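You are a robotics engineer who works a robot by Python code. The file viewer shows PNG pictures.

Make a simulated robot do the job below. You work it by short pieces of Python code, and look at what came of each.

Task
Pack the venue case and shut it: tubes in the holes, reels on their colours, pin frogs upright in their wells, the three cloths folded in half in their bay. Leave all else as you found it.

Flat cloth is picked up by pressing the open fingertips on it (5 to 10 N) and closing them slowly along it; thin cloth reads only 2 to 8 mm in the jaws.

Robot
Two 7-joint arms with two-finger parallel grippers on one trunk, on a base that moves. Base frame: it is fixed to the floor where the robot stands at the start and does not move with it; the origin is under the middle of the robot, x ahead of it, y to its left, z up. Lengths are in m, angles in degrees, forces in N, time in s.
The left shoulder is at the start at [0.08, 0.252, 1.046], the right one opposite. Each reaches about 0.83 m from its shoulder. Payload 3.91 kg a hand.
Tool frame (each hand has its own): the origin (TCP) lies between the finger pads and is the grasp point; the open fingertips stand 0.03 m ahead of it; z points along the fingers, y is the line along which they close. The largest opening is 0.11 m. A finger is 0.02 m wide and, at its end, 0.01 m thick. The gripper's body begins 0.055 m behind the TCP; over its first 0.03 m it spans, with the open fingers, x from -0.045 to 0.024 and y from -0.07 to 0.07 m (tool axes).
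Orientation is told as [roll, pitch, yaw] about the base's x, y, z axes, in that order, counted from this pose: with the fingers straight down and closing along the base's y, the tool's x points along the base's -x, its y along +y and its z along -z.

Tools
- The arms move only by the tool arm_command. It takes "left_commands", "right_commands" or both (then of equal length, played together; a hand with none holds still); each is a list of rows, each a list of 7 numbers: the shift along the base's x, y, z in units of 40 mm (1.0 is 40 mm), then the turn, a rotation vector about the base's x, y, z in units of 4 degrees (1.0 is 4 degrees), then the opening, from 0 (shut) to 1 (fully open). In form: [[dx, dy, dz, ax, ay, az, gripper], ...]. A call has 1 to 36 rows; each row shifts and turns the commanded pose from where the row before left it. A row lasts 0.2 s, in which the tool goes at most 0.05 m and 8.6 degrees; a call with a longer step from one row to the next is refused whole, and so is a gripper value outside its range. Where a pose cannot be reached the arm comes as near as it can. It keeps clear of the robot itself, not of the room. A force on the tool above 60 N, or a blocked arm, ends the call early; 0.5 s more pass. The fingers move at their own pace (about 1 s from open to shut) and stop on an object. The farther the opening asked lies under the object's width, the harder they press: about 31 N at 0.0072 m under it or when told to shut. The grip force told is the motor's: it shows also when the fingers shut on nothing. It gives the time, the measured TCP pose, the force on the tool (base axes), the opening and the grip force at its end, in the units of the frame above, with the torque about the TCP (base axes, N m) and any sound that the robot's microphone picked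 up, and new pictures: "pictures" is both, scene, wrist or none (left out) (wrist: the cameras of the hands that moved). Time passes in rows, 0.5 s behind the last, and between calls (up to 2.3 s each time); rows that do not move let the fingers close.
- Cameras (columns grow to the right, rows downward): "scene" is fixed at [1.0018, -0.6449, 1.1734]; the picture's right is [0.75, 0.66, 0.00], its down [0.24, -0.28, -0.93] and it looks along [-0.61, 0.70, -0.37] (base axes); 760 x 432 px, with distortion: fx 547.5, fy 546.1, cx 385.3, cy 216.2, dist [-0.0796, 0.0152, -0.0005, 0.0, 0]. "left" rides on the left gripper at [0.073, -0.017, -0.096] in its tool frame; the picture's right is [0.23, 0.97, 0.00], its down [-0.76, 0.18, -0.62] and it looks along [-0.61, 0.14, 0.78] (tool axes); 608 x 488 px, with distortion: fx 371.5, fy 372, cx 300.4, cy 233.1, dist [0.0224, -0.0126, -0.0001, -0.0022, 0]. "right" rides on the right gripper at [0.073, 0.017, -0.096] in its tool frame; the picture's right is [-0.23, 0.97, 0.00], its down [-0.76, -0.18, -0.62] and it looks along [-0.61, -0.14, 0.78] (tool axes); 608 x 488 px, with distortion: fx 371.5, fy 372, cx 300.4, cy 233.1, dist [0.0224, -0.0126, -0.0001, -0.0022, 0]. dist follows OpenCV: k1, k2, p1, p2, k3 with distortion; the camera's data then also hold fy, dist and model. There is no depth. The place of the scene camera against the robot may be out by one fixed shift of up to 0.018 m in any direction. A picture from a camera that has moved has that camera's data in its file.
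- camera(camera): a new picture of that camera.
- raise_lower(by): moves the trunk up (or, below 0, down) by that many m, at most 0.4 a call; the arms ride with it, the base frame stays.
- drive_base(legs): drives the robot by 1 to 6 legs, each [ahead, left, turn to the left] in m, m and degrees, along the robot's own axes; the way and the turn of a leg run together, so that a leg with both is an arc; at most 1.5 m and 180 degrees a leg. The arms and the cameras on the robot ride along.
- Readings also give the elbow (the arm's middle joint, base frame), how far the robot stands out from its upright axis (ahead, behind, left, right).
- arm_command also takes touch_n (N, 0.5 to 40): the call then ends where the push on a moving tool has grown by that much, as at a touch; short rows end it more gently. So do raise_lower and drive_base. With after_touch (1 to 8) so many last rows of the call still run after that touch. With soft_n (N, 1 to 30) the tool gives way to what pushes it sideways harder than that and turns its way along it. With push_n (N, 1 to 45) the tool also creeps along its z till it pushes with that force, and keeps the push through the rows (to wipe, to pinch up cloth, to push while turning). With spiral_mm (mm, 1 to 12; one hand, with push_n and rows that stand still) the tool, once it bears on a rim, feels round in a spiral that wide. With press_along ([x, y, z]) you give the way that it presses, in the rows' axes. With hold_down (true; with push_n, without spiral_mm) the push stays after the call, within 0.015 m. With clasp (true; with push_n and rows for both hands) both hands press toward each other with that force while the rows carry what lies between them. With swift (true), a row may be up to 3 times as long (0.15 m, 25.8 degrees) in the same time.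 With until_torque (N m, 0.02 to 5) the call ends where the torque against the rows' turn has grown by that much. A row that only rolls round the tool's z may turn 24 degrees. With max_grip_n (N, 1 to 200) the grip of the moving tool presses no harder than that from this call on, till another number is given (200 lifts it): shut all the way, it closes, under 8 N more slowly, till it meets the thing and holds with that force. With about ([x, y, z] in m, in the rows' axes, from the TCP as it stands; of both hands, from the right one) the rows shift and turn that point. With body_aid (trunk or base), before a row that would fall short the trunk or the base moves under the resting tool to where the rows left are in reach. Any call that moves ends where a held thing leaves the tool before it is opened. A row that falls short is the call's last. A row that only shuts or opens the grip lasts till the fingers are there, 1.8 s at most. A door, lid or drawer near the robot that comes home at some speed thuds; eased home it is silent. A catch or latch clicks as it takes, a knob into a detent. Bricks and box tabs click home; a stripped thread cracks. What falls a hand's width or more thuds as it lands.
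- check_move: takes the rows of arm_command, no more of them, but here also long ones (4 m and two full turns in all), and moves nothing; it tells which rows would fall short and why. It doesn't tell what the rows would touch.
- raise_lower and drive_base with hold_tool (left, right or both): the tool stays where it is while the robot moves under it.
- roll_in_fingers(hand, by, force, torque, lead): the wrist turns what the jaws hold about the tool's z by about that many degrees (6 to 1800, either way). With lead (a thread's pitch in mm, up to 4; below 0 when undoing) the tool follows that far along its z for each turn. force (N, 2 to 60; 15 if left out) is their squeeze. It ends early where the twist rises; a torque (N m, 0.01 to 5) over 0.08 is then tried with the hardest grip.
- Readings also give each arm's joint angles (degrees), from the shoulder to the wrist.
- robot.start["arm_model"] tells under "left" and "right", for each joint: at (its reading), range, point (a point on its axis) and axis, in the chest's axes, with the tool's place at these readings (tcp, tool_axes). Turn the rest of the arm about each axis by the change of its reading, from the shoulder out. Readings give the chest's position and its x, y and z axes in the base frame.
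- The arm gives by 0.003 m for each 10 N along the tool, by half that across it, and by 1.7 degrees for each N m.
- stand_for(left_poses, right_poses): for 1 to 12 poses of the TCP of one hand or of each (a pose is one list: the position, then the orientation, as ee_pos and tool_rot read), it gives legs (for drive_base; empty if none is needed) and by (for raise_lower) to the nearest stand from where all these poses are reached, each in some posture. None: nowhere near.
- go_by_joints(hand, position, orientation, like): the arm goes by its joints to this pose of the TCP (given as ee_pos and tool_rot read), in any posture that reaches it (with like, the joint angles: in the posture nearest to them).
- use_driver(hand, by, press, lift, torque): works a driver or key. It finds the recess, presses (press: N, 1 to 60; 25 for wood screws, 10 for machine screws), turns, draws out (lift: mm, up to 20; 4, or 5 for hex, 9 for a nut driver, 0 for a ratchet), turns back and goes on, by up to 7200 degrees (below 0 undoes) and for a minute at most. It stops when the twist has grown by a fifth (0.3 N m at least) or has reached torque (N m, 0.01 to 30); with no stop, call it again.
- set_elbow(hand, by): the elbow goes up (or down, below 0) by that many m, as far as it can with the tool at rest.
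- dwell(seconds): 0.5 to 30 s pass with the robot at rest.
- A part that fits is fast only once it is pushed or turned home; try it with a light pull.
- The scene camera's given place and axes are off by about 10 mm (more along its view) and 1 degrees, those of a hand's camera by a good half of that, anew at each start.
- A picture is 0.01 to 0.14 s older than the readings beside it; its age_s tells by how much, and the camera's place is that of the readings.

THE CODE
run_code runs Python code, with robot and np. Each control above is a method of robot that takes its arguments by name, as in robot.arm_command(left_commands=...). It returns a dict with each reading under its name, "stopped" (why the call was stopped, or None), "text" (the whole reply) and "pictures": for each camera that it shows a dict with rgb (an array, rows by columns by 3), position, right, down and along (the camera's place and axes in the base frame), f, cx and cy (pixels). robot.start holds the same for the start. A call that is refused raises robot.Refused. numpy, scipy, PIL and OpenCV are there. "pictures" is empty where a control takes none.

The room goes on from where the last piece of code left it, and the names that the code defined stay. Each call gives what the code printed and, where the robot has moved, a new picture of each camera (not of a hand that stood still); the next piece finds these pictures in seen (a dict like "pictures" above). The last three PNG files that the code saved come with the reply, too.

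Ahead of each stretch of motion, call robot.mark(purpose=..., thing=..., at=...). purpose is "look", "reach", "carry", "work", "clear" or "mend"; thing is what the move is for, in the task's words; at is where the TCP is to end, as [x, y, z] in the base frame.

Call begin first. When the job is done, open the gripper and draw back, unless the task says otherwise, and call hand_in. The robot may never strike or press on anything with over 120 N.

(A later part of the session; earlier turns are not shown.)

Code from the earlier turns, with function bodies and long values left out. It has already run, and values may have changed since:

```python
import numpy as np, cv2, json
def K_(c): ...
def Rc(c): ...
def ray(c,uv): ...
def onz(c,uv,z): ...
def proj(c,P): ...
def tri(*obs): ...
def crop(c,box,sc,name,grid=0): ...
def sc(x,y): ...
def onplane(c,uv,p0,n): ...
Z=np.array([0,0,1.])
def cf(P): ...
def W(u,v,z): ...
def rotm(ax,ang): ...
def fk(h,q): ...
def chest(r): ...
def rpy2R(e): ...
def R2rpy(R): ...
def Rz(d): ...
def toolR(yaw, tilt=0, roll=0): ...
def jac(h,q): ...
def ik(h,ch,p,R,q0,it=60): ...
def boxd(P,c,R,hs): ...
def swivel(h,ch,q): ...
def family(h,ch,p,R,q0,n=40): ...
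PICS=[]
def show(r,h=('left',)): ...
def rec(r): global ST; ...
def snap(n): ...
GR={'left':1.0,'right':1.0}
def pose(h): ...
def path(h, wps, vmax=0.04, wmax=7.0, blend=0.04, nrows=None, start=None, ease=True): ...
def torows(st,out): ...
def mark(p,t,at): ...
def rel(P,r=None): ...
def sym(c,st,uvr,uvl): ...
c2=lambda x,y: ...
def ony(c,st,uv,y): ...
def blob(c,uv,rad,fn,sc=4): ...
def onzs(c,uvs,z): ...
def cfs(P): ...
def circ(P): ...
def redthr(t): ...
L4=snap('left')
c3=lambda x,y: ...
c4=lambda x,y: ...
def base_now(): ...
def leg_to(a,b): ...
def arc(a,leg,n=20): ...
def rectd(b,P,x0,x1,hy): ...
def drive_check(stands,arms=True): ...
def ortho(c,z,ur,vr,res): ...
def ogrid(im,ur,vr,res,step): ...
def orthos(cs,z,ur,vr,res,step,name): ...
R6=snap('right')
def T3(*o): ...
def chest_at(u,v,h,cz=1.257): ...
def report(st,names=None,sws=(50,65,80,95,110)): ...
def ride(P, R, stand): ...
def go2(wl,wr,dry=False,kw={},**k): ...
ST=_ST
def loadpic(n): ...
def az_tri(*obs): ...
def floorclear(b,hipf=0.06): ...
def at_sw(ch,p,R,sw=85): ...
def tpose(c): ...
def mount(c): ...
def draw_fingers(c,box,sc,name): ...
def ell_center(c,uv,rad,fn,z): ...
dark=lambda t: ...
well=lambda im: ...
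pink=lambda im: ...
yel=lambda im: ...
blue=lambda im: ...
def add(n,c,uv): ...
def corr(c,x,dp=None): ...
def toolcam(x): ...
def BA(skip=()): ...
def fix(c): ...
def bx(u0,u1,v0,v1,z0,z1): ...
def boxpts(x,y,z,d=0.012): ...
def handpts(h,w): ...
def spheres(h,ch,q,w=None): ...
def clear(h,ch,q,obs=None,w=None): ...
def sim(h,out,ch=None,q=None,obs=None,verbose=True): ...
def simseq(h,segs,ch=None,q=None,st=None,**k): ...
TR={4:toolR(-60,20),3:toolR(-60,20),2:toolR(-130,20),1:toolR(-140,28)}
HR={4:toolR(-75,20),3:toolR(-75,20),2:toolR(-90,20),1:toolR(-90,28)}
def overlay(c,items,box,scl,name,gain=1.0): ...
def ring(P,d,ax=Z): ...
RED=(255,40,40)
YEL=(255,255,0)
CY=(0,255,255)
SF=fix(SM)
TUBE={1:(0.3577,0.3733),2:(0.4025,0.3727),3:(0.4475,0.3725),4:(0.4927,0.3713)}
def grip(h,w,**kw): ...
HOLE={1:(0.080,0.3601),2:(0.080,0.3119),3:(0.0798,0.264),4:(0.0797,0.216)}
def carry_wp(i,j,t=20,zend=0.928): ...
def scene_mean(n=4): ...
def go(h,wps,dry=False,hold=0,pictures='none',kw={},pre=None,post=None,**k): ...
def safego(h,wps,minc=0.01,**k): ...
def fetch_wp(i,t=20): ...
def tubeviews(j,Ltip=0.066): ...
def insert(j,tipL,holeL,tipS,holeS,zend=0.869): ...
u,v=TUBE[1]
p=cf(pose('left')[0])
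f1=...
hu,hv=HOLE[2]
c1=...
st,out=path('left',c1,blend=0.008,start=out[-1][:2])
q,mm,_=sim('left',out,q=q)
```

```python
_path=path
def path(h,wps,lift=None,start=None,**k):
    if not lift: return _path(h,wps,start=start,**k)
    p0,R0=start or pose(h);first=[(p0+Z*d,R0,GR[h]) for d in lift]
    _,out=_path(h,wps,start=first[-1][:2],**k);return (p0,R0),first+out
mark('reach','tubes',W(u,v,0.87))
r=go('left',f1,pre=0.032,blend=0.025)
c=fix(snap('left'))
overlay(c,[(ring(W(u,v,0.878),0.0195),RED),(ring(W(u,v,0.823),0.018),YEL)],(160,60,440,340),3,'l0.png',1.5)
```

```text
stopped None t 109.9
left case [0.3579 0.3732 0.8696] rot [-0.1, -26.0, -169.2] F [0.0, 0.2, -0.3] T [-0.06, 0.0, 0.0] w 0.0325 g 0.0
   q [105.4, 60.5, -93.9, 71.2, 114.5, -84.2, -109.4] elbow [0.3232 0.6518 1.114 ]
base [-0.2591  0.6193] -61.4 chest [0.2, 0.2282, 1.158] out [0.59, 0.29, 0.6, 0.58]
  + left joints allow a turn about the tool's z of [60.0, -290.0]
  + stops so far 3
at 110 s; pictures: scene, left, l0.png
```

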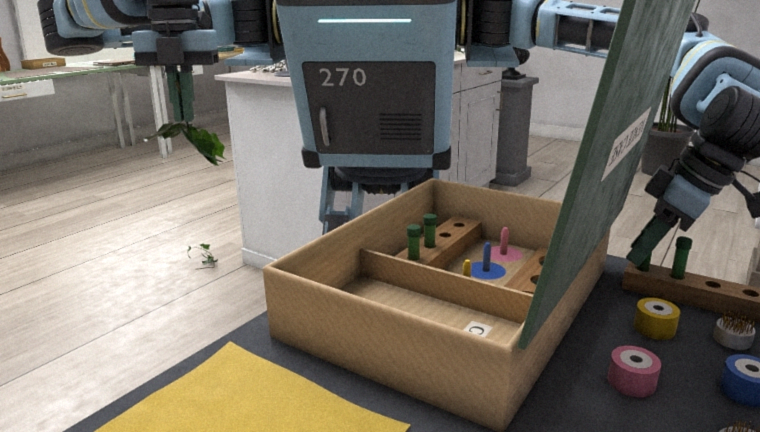

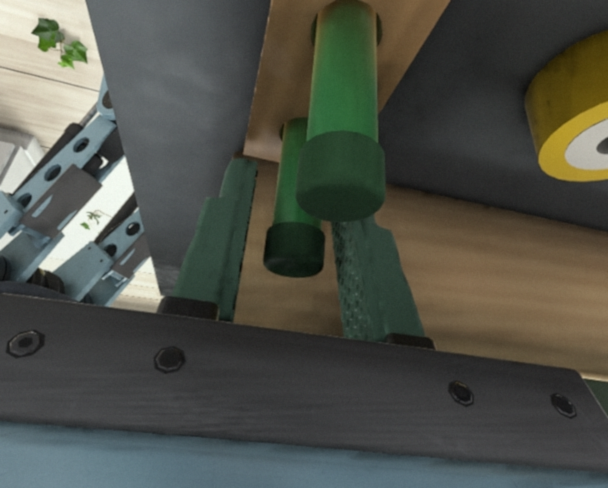

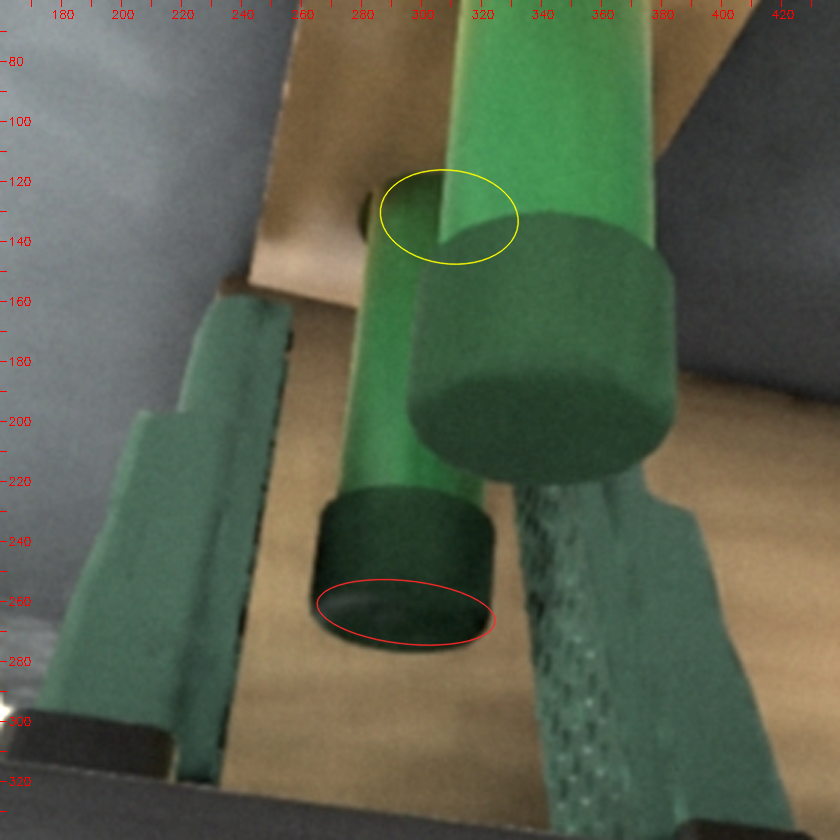

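```python
LA=c
c1=[(W(u+0.012,v+0.035,0.945),TR[1]),(W(u+0.025,v+0.08,0.975),TR[1]),(W(0.33,0.51,0.995),toolR(-130,26)),(W(0.20,0.45,0.995),toolR(-97,26)),(W(hu+0.005,hv+0.012,0.99),HR[2]),(W(hu,hv,0.918),HR[2])]
mark('carry','tubes',W(*HOLE[2],0.874))
r=safego('left',c1,pre=0.013,blend=0.025,lift=[0.012,0.028,0.042])
tubeviews(2)
orthos([fix(L4),R6,LA],0.015,(-0.6,-0.25),(0.8,1.1),0.0008,0.05,'o.png')
```

```text
sim ok True lid,case,tab,wall,other [0.011 0.032 0.06  0.065 0.159] at [ 2  1  0  5 24] of 25 q [108.  51. -94. 133.  58. -71.  57.] sw 89
26 rows every row is in reach
stopped None t 115.8
left case [0.0802 0.3118 0.9186] rot [0.0, -25.7, -83.9] F [0.4, -0.1, -0.1] T [-0.02, 0.04, -0.02] w 0.0185 g 21.1
   q [108.2, 51.2, -94.4, 133.0, 58.5, -70.4, 56.1] elbow [0.3143 0.5983 1.1182]
base [-0.2591  0.6193] -61.4 chest [0.2001, 0.2283, 1.1584] out [0.47, 0.29, 0.56, 0.58]
  + left joints allow a turn about the tool's z of [250.0, -150.0]
  + stops so far 3
at 116 s; pictures: scene, left, l0.png, s1.png, o.png
```

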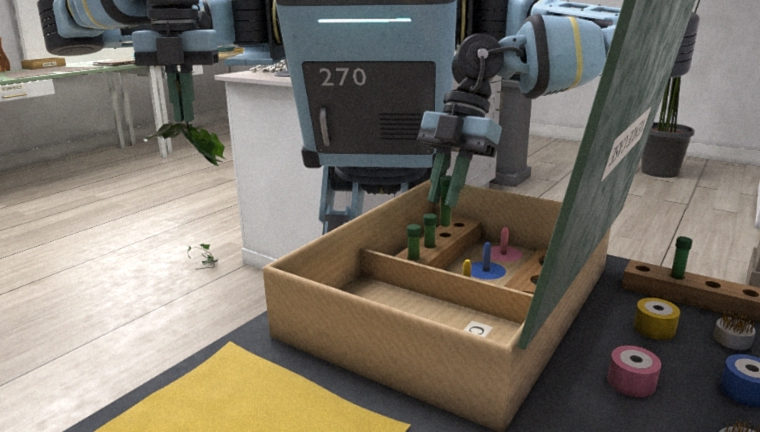

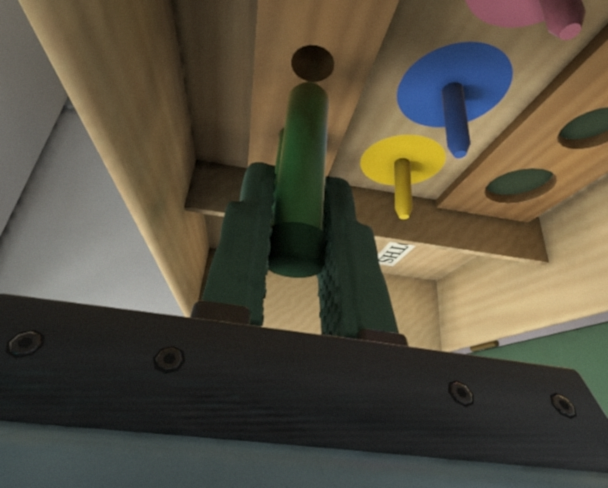

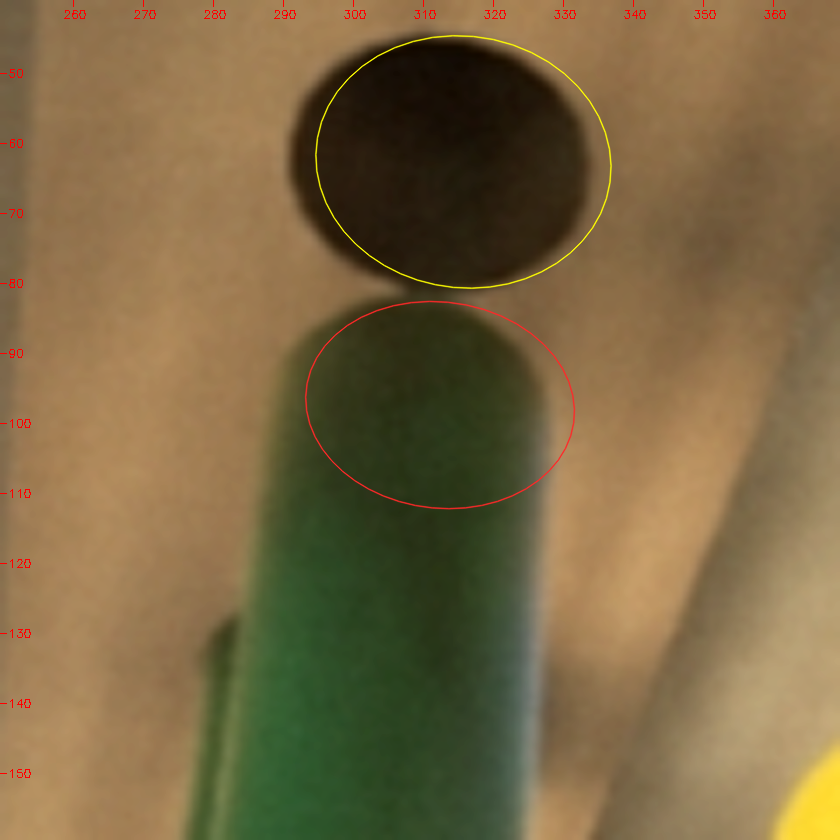

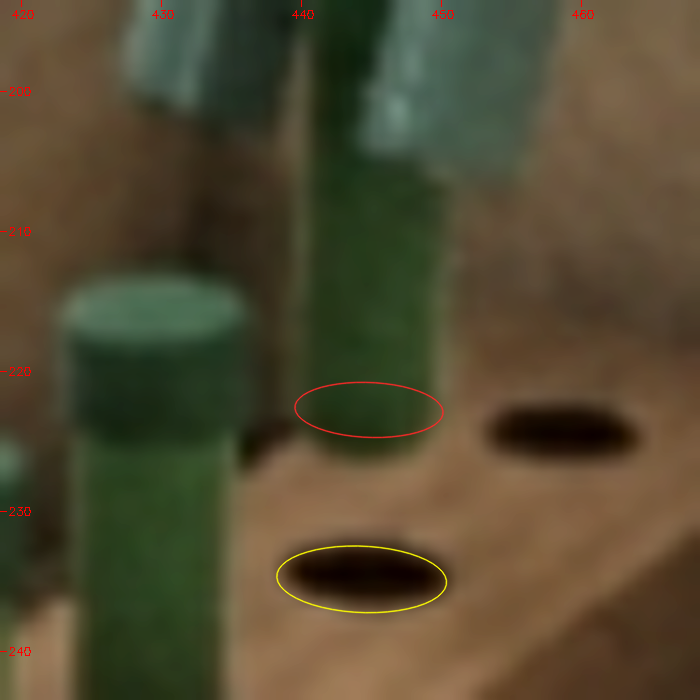

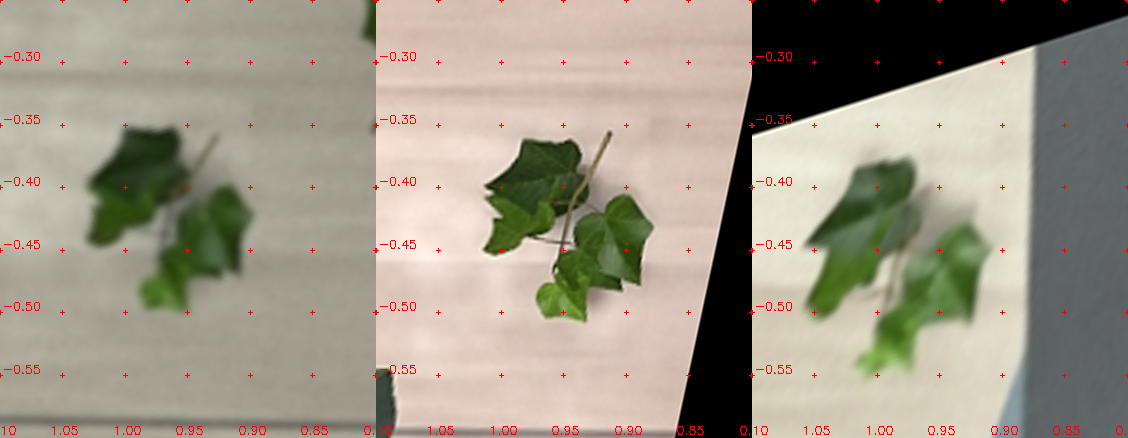

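```python
r=insert(2,(308.5,98.5),(312.3,62.7),(444.9,222.3),(444.7,234.4))
assert r['left_ee_pos'][2]<0.878
TR[2]=toolR(-120,20);HR[1]=toolR(-92,20);u,v=TUBE[2]
mark('reach','tubes',W(u,v,0.87))
r=safego('left',fetch_wp(2),pre=0.032,blend=0.03)
c=fix(snap('left'))
overlay(c,[(ring(W(u,v,0.878),0.0195),RED),(ring(W(u,v,0.823),0.018),YEL)],(160,60,440,340),3,'l0.png',1.5)
```

```text
(array([0.0792, 0.3122, 0.8532]), [0.0007, 0.0007]) (array([0.0792, 0.3128, 0.833 ]), [0.0008, 0.0008]) [ 0.     -0.0007  0.0203]
stopped stopped in row 5 (left hand): the force on the tool changed by as much as was asked; the commanded pose now lies on the row's line, as far along as the tool got t 118.5
left case [0.0797 0.3127 0.8733] rot [0.1, -26.1, -83.4] F [-0.2, 0.1, 0.3] T [0.0, 0.03, 0.0] w 0.0185 g 21.8
   q [101.9, 50.5, -96.7, 130.9, 50.0, -67.7, 57.6] elbow [0.31   0.599  1.0909]
base [-0.2591  0.6193] -61.4 chest [0.1999, 0.2284, 1.1584] out [0.47, 0.29, 0.56, 0.58]
  + left joints allow a turn about the tool's z of [260.0, -190.0]
  + stops so far 3
  + stopped in row 5 (left hand) the force on the tool changed by as much as was asked; the commanded pose now lies on the row's line, as far along as the tool got
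sim ok True lid,case,tab,wall,other [0.015 0.033 0.048 0.079 0.137] at [14  4 16 12  0] of 17 q [106.  70. -94.  82. 104. -63. -51.] sw 81
18 rows every row is in reach
stopped None t 122.8
left case [0.403  0.3725 0.8699] rot [-0.1, -19.9, -111.3] F [-0.1, 0.0, -0.1] T [-0.02, -0.02, 0.0] w 0.0325 g 0.0
   q [103.9, 70.0, -92.0, 82.2, 103.6, -63.5, -51.1] elbow [0.3254 0.7068 1.1201]
base [-0.2591  0.6193] -61.4 chest [0.1999, 0.2283, 1.1585] out [0.58, 0.29, 0.62, 0.58]
  + left joints allow a turn about the tool's z of [120.0, -220.0]
  + stops so far 3
at 123 s; pictures: scene, left, l0.png
```

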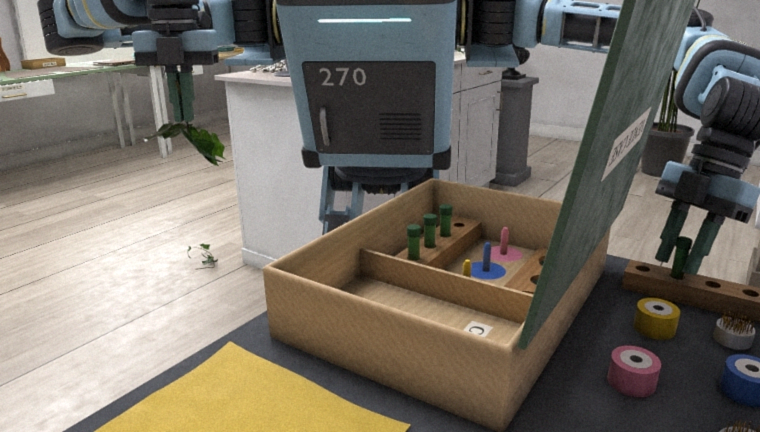

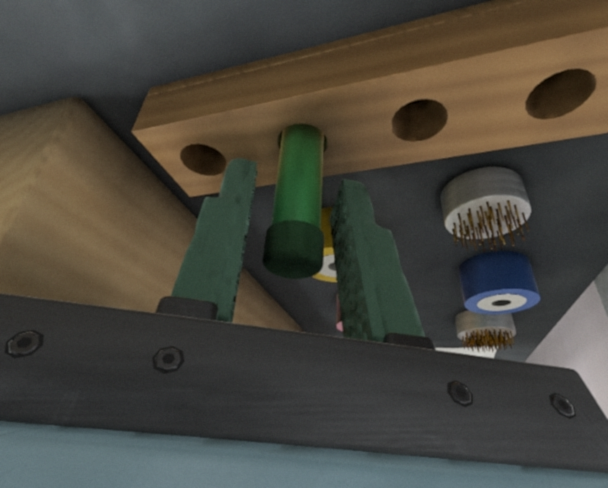

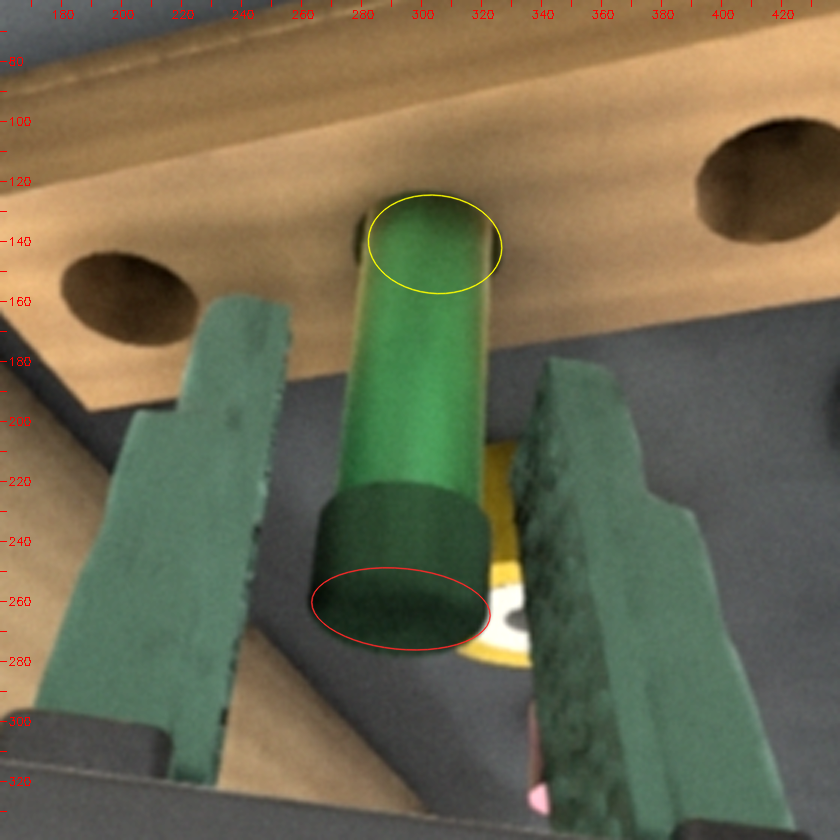

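```python
hu,hv=HOLE[1]
c2=[(W(u+0.004,v+0.03,0.945),TR[2]),(W(u,v+0.085,0.98),TR[2]),(W(0.32,0.48,0.99),toolR(-100,20)),(W(0.20,0.42,0.99),toolR(-94,20)),(W(hu+0.005,hv+0.002,0.985),HR[1]),(W(hu,hv,0.918),HR[1])]
mark('carry','tubes',W(*HOLE[1],0.874))
r=safego('left',c2,pre=0.013,blend=0.025,lift=[0.012,0.028,0.042])
tubeviews(1)
```

```text
sim ok True lid,case,tab,wall,other [0.012 0.028 0.06  0.088 0.136] at [ 2 18  0  4 18] of 19 q [107.  55. -93. 139.  63. -76.  56.] sw 90
20 rows every row is in reach
stopped None t 127.4
left case [0.0799 0.3609 0.9173] rot [-0.1, -20.3, -83.3] F [0.0, -0.3, 0.1] T [0.04, -0.01, 0.01] w 0.0185 g 24.7
   q [107.7, 55.6, -94.0, 139.3, 62.4, -74.9, 56.8] elbow [0.3198 0.6229 1.119 ]
base [-0.2591  0.6193] -61.4 chest [0.1999, 0.2284, 1.1589] out [0.47, 0.29, 0.57, 0.58]
  + left joints allow a turn about the tool's z of [250.0, -120.0]
  + stops so far 3
at 127 s; pictures: scene, left, l0.png, s1.png
```

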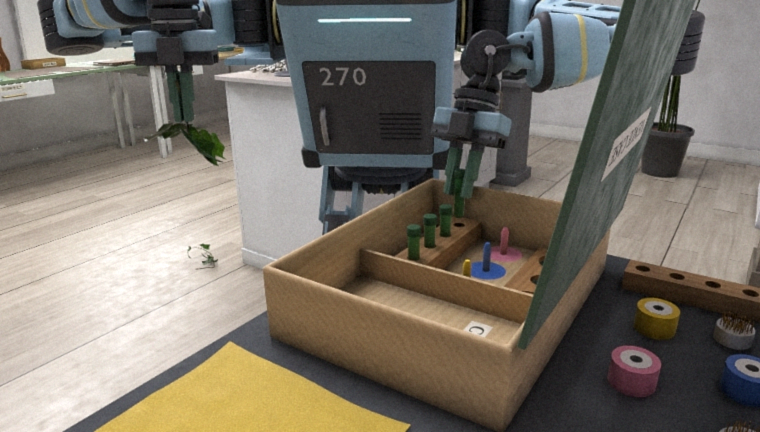

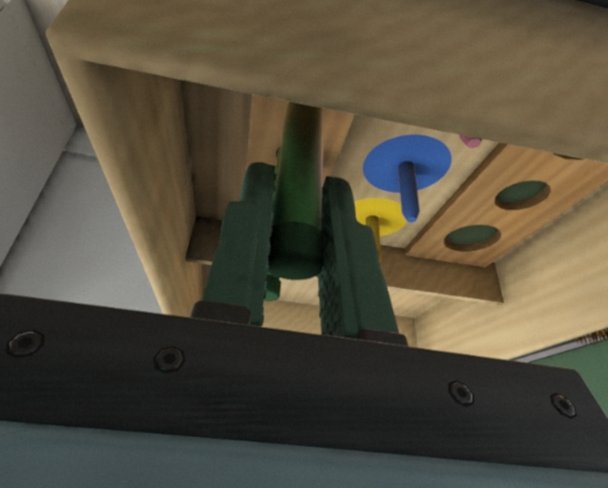

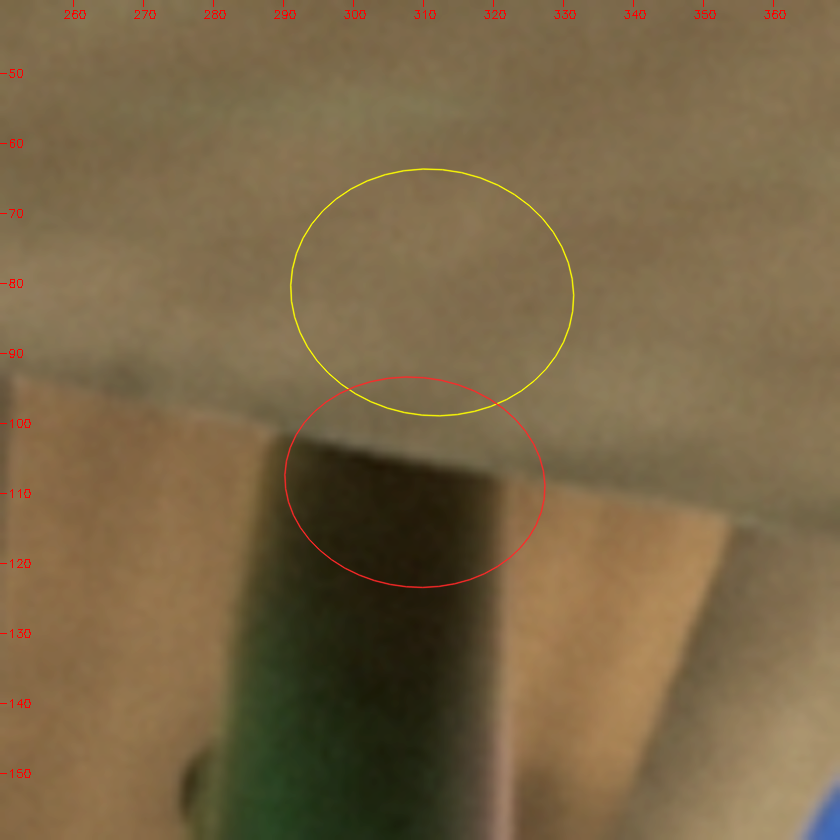

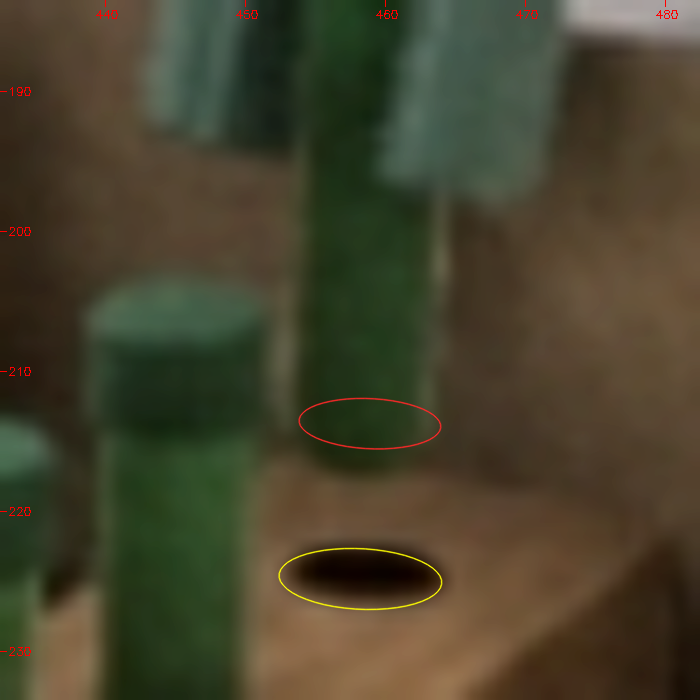

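```python
pc=cf(pose('left')[0]);u_,v_=pc[0]+0.001,pc[1]+0.0006
r=go('left',[(W(u_,v_,pc[2]-0.008),HR[1]),(W(u_,v_,0.869),HR[1])],vmax=0.01,blend=0.004,ease=False,kw=dict(touch_n=3))
```

```text
stopped stopped in row 5 (left hand): the force on the tool changed by as much as was asked; the commanded pose now lies on the row's line, as far along as the tool got t 130.1
left case [0.0805 0.3606 0.8734] rot [0.0, -19.6, -83.8] F [-0.2, 0.2, 0.5] T [0.01, 0.01, 0.0] w 0.0185 g 23.8
   q [103.1, 54.6, -98.1, 136.5, 55.4, -71.5, 56.6] elbow [0.3163 0.6204 1.0999]
base [-0.2591  0.6193] -61.4 chest [0.1998, 0.2286, 1.1589] out [0.47, 0.29, 0.57, 0.58]
  + left joints allow a turn about the tool's z of [250.0, -160.0]
  + stops so far 3
  + stopped in row 5 (left hand) the force on the tool changed by as much as was asked; the commanded pose now lies on the row's line, as far along as the tool got
at 130 s; pictures: scene, left
```

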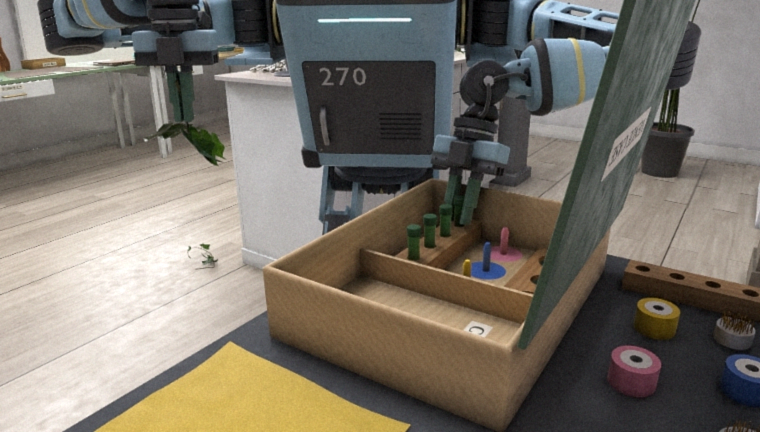

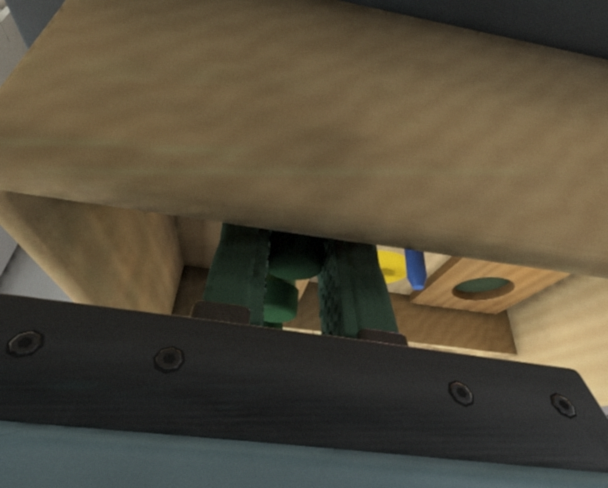

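```python
LP=[c for c in PICS if c['name']=='left']
for i,c in enumerate(LP): print(i,c['st']['time_s'],cf(np.array(c['position'])).round(3))
def cyl(u,v,z0,z1,d,col=RED): return [(ring(W(u,v,z0),d),col),(ring(W(u,v,z1),d),col)]
c13=fix([c for c in LP if abs(c['st']['time_s']-82.2)<.1][0])
zt=0.794
it=cyl(.3929,.2657,zt,.826,.05)+cyl(.3898,.1425,zt,.826,.05)+cyl(.4952,.1882,zt,.826,.05)+cyl(.478,.2875,zt,.814,.04)+cyl(.49,.085,zt,.814,.048)+cyl(.395,.035,zt,.814,.028)+[(ring(W(.3929,.2657,.826),.012),CY)]
overlay(c13,it,(0,10,260,290),5,'l0.png',1.5)
overlay(SF,it,(600,280,760,432),6,'s1.png',1.5)
```

```text
0 0.0 [-0.014  0.41   1.127]
1 7.3 [-0.001  0.484  1.127]
2 11.1 [0.066 0.646 1.081]
3 14.5 [-0.047  0.64   1.119]
4 17.4 [-0.047  0.639  1.318]
5 21.9 [0.117 0.291 1.319]
6 23.5 [0.116 0.291 1.319]
7 30.2 [-0.729  0.754  1.32 ]
8 35.7 [-0.73   0.753  0.92 ]
9 40.4 [-0.73   0.754  0.835]
10 77.3 [0.23  0.839 1.085]
11 78.8 [0.317 0.724 1.085]
12 80.5 [0.44  0.596 1.043]
13 82.2 [0.419 0.464 0.986]
14 84.6 [0.426 0.451 0.935]
15 89.2 [0.036 0.31  0.992]
16 89.2 [0.036 0.31  0.992]
17 92.2 [0.035 0.31  0.938]
18 96.9 [0.383 0.453 0.934]
19 101.7 [0.036 0.358 0.982]
20 109.9 [0.464 0.395 0.923]
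21 115.8 [0.067 0.42  0.972]
22 122.8 [0.438 0.469 0.934]
23 127.4 [0.066 0.463 0.981]
at 130 s; pictures: l0.png, s1.png
```

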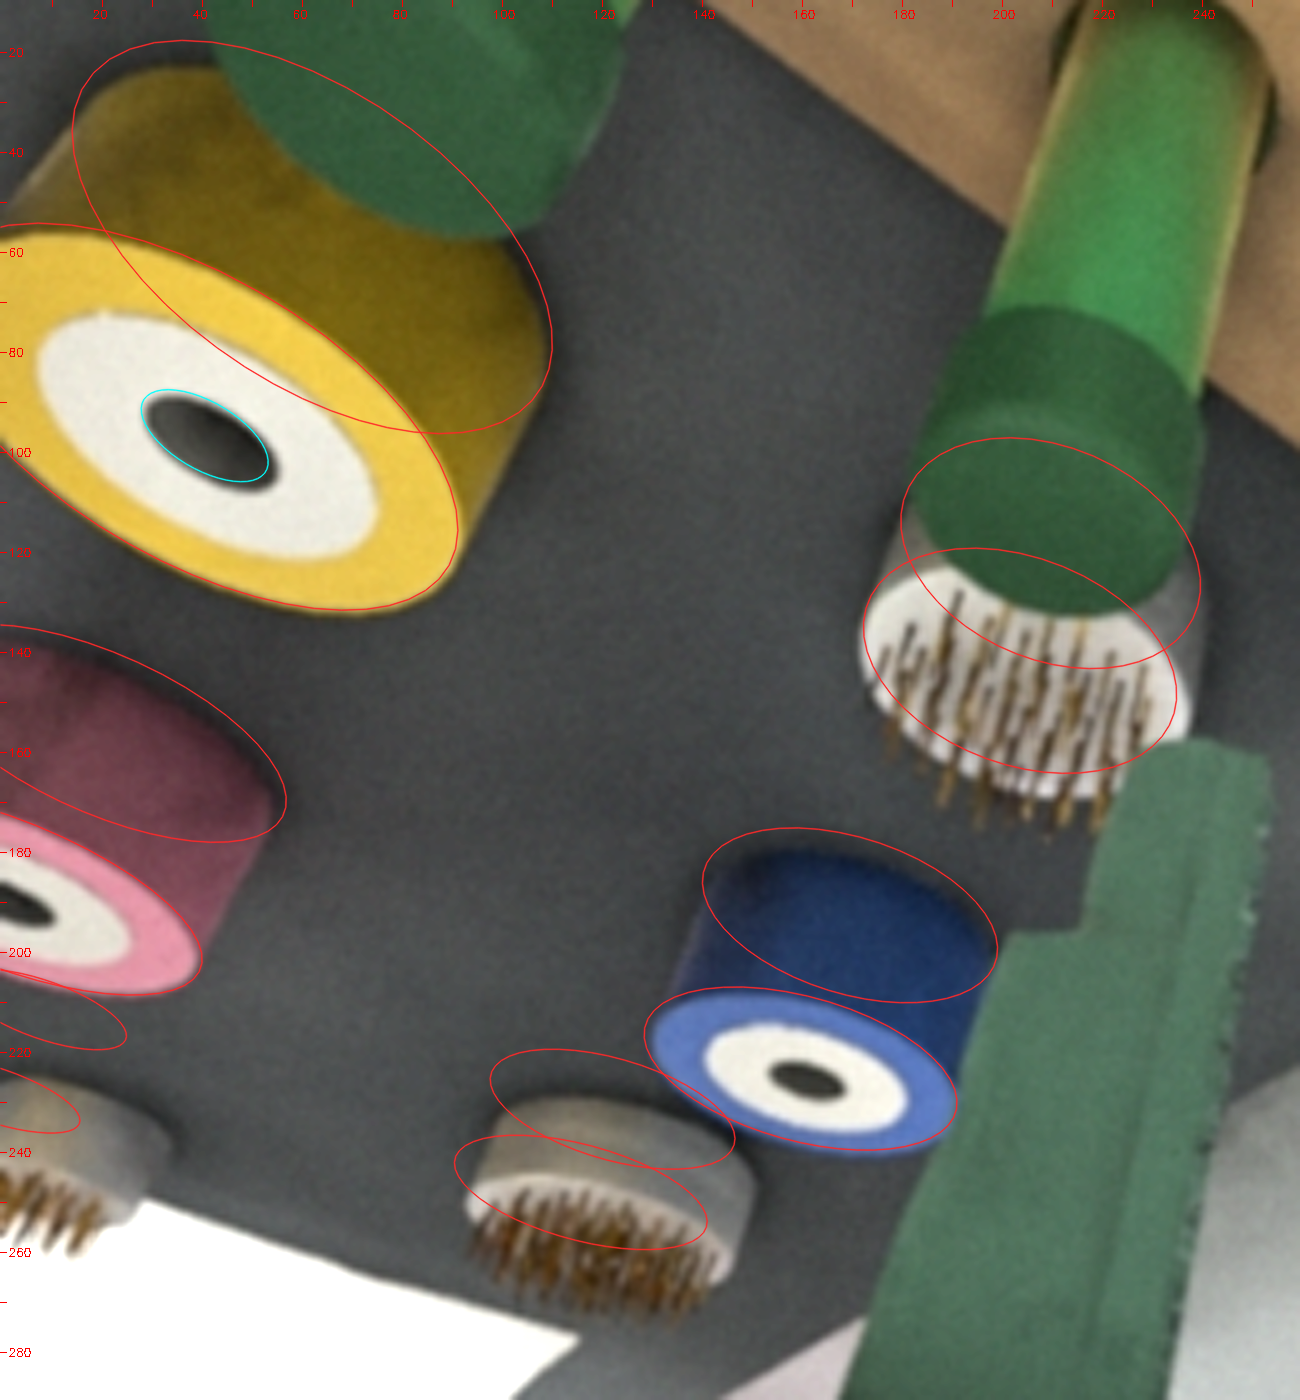

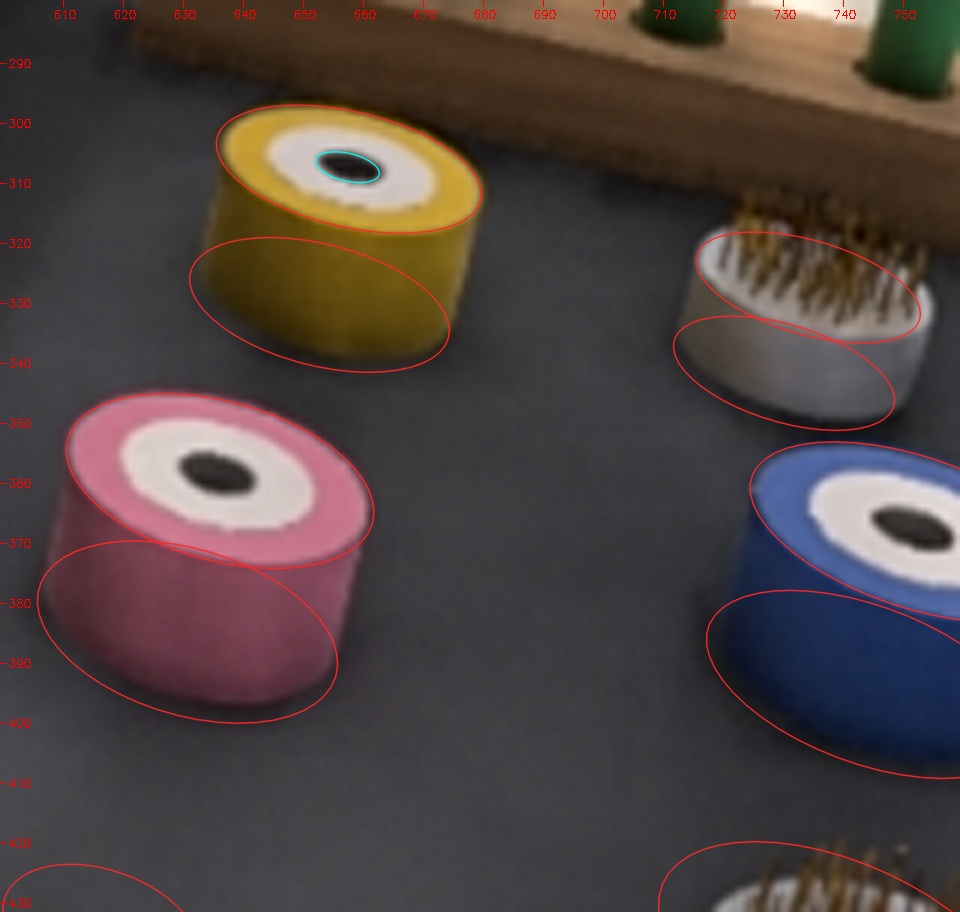

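```python
c12,c14,c18,c22=[fix(LP[i]) for i in(12,14,18,22)]
print('f2 top',T3((c13,(120,258)),(c12,(281,317.5))),cf(onz(c13,(120,258),.816)),cf(onz(c12,(281,317.5),.816)))
print('f3 near bottom',cf(onz(c12,(221,314.5),.797)),cf(onz(c13,(8,225.3),.797)),'top',cf(onz(c13,(4,247),.816)))
zt=.797
it=cyl(.4785,.287,zt,.816,.041)+cyl(.4925,.070,zt,.816,.049)+cyl(.398,.005,zt,.816,.03)
overlay(c13,it,(0,200,170,290),7,'l0.png',1.5);overlay(c12,it,(190,280,320,335),9,'l1.png',2)
c19=fix(LP[19]);c15=fix(LP[15])
print('wells',[cf(onz(c19,uv,.811)) for uv in[(488.5,198.5),(575,146)]],cf(onz(c15,(554,145.5),.811)))
print('divider',T3((c15,(553,243)),(c19,(495,279))),T3((c15,(148,80)),(c19,(129,159))),T3((c15,(553,243)),(fix(LP[21]),(549,260))))
it=[(ring(W(.245,.221,.811),.044),RED),(ring(W(.245,.287,.811),.0315),RED),(ring(W(.16,.222,.8035),.056),CY),(ring(W(.16,.222,.847),.009),RED)]
overlay(c15,it,(380,20,608,260),5,'l2.png',1.3)
```

```text
f2 top (array([0.4935, 0.1005, 0.8271]), [0.0015, 0.0015]) [0.4995 0.0703 0.816 ] [0.496  0.0787 0.816 ]
f3 near bottom [0.404  0.0166 0.797 ] [0.3993 0.009  0.797 ] top [ 0.4051 -0.0033  0.816 ]
wells [array([0.2436, 0.2288, 0.811 ]), array([0.2432, 0.2894, 0.811 ])] [0.2439 0.2287 0.811 ]
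divider (array([0.2942, 0.185 , 0.8445]), [0.0, 0.0]) (array([0.0129, 0.1811, 0.846 ]), [0.0003, 0.0003]) (array([0.2962, 0.1839, 0.8431]), [0.0002, 0.0002])
at 130 s; pictures: l0.png, l1.png, l2.png
```

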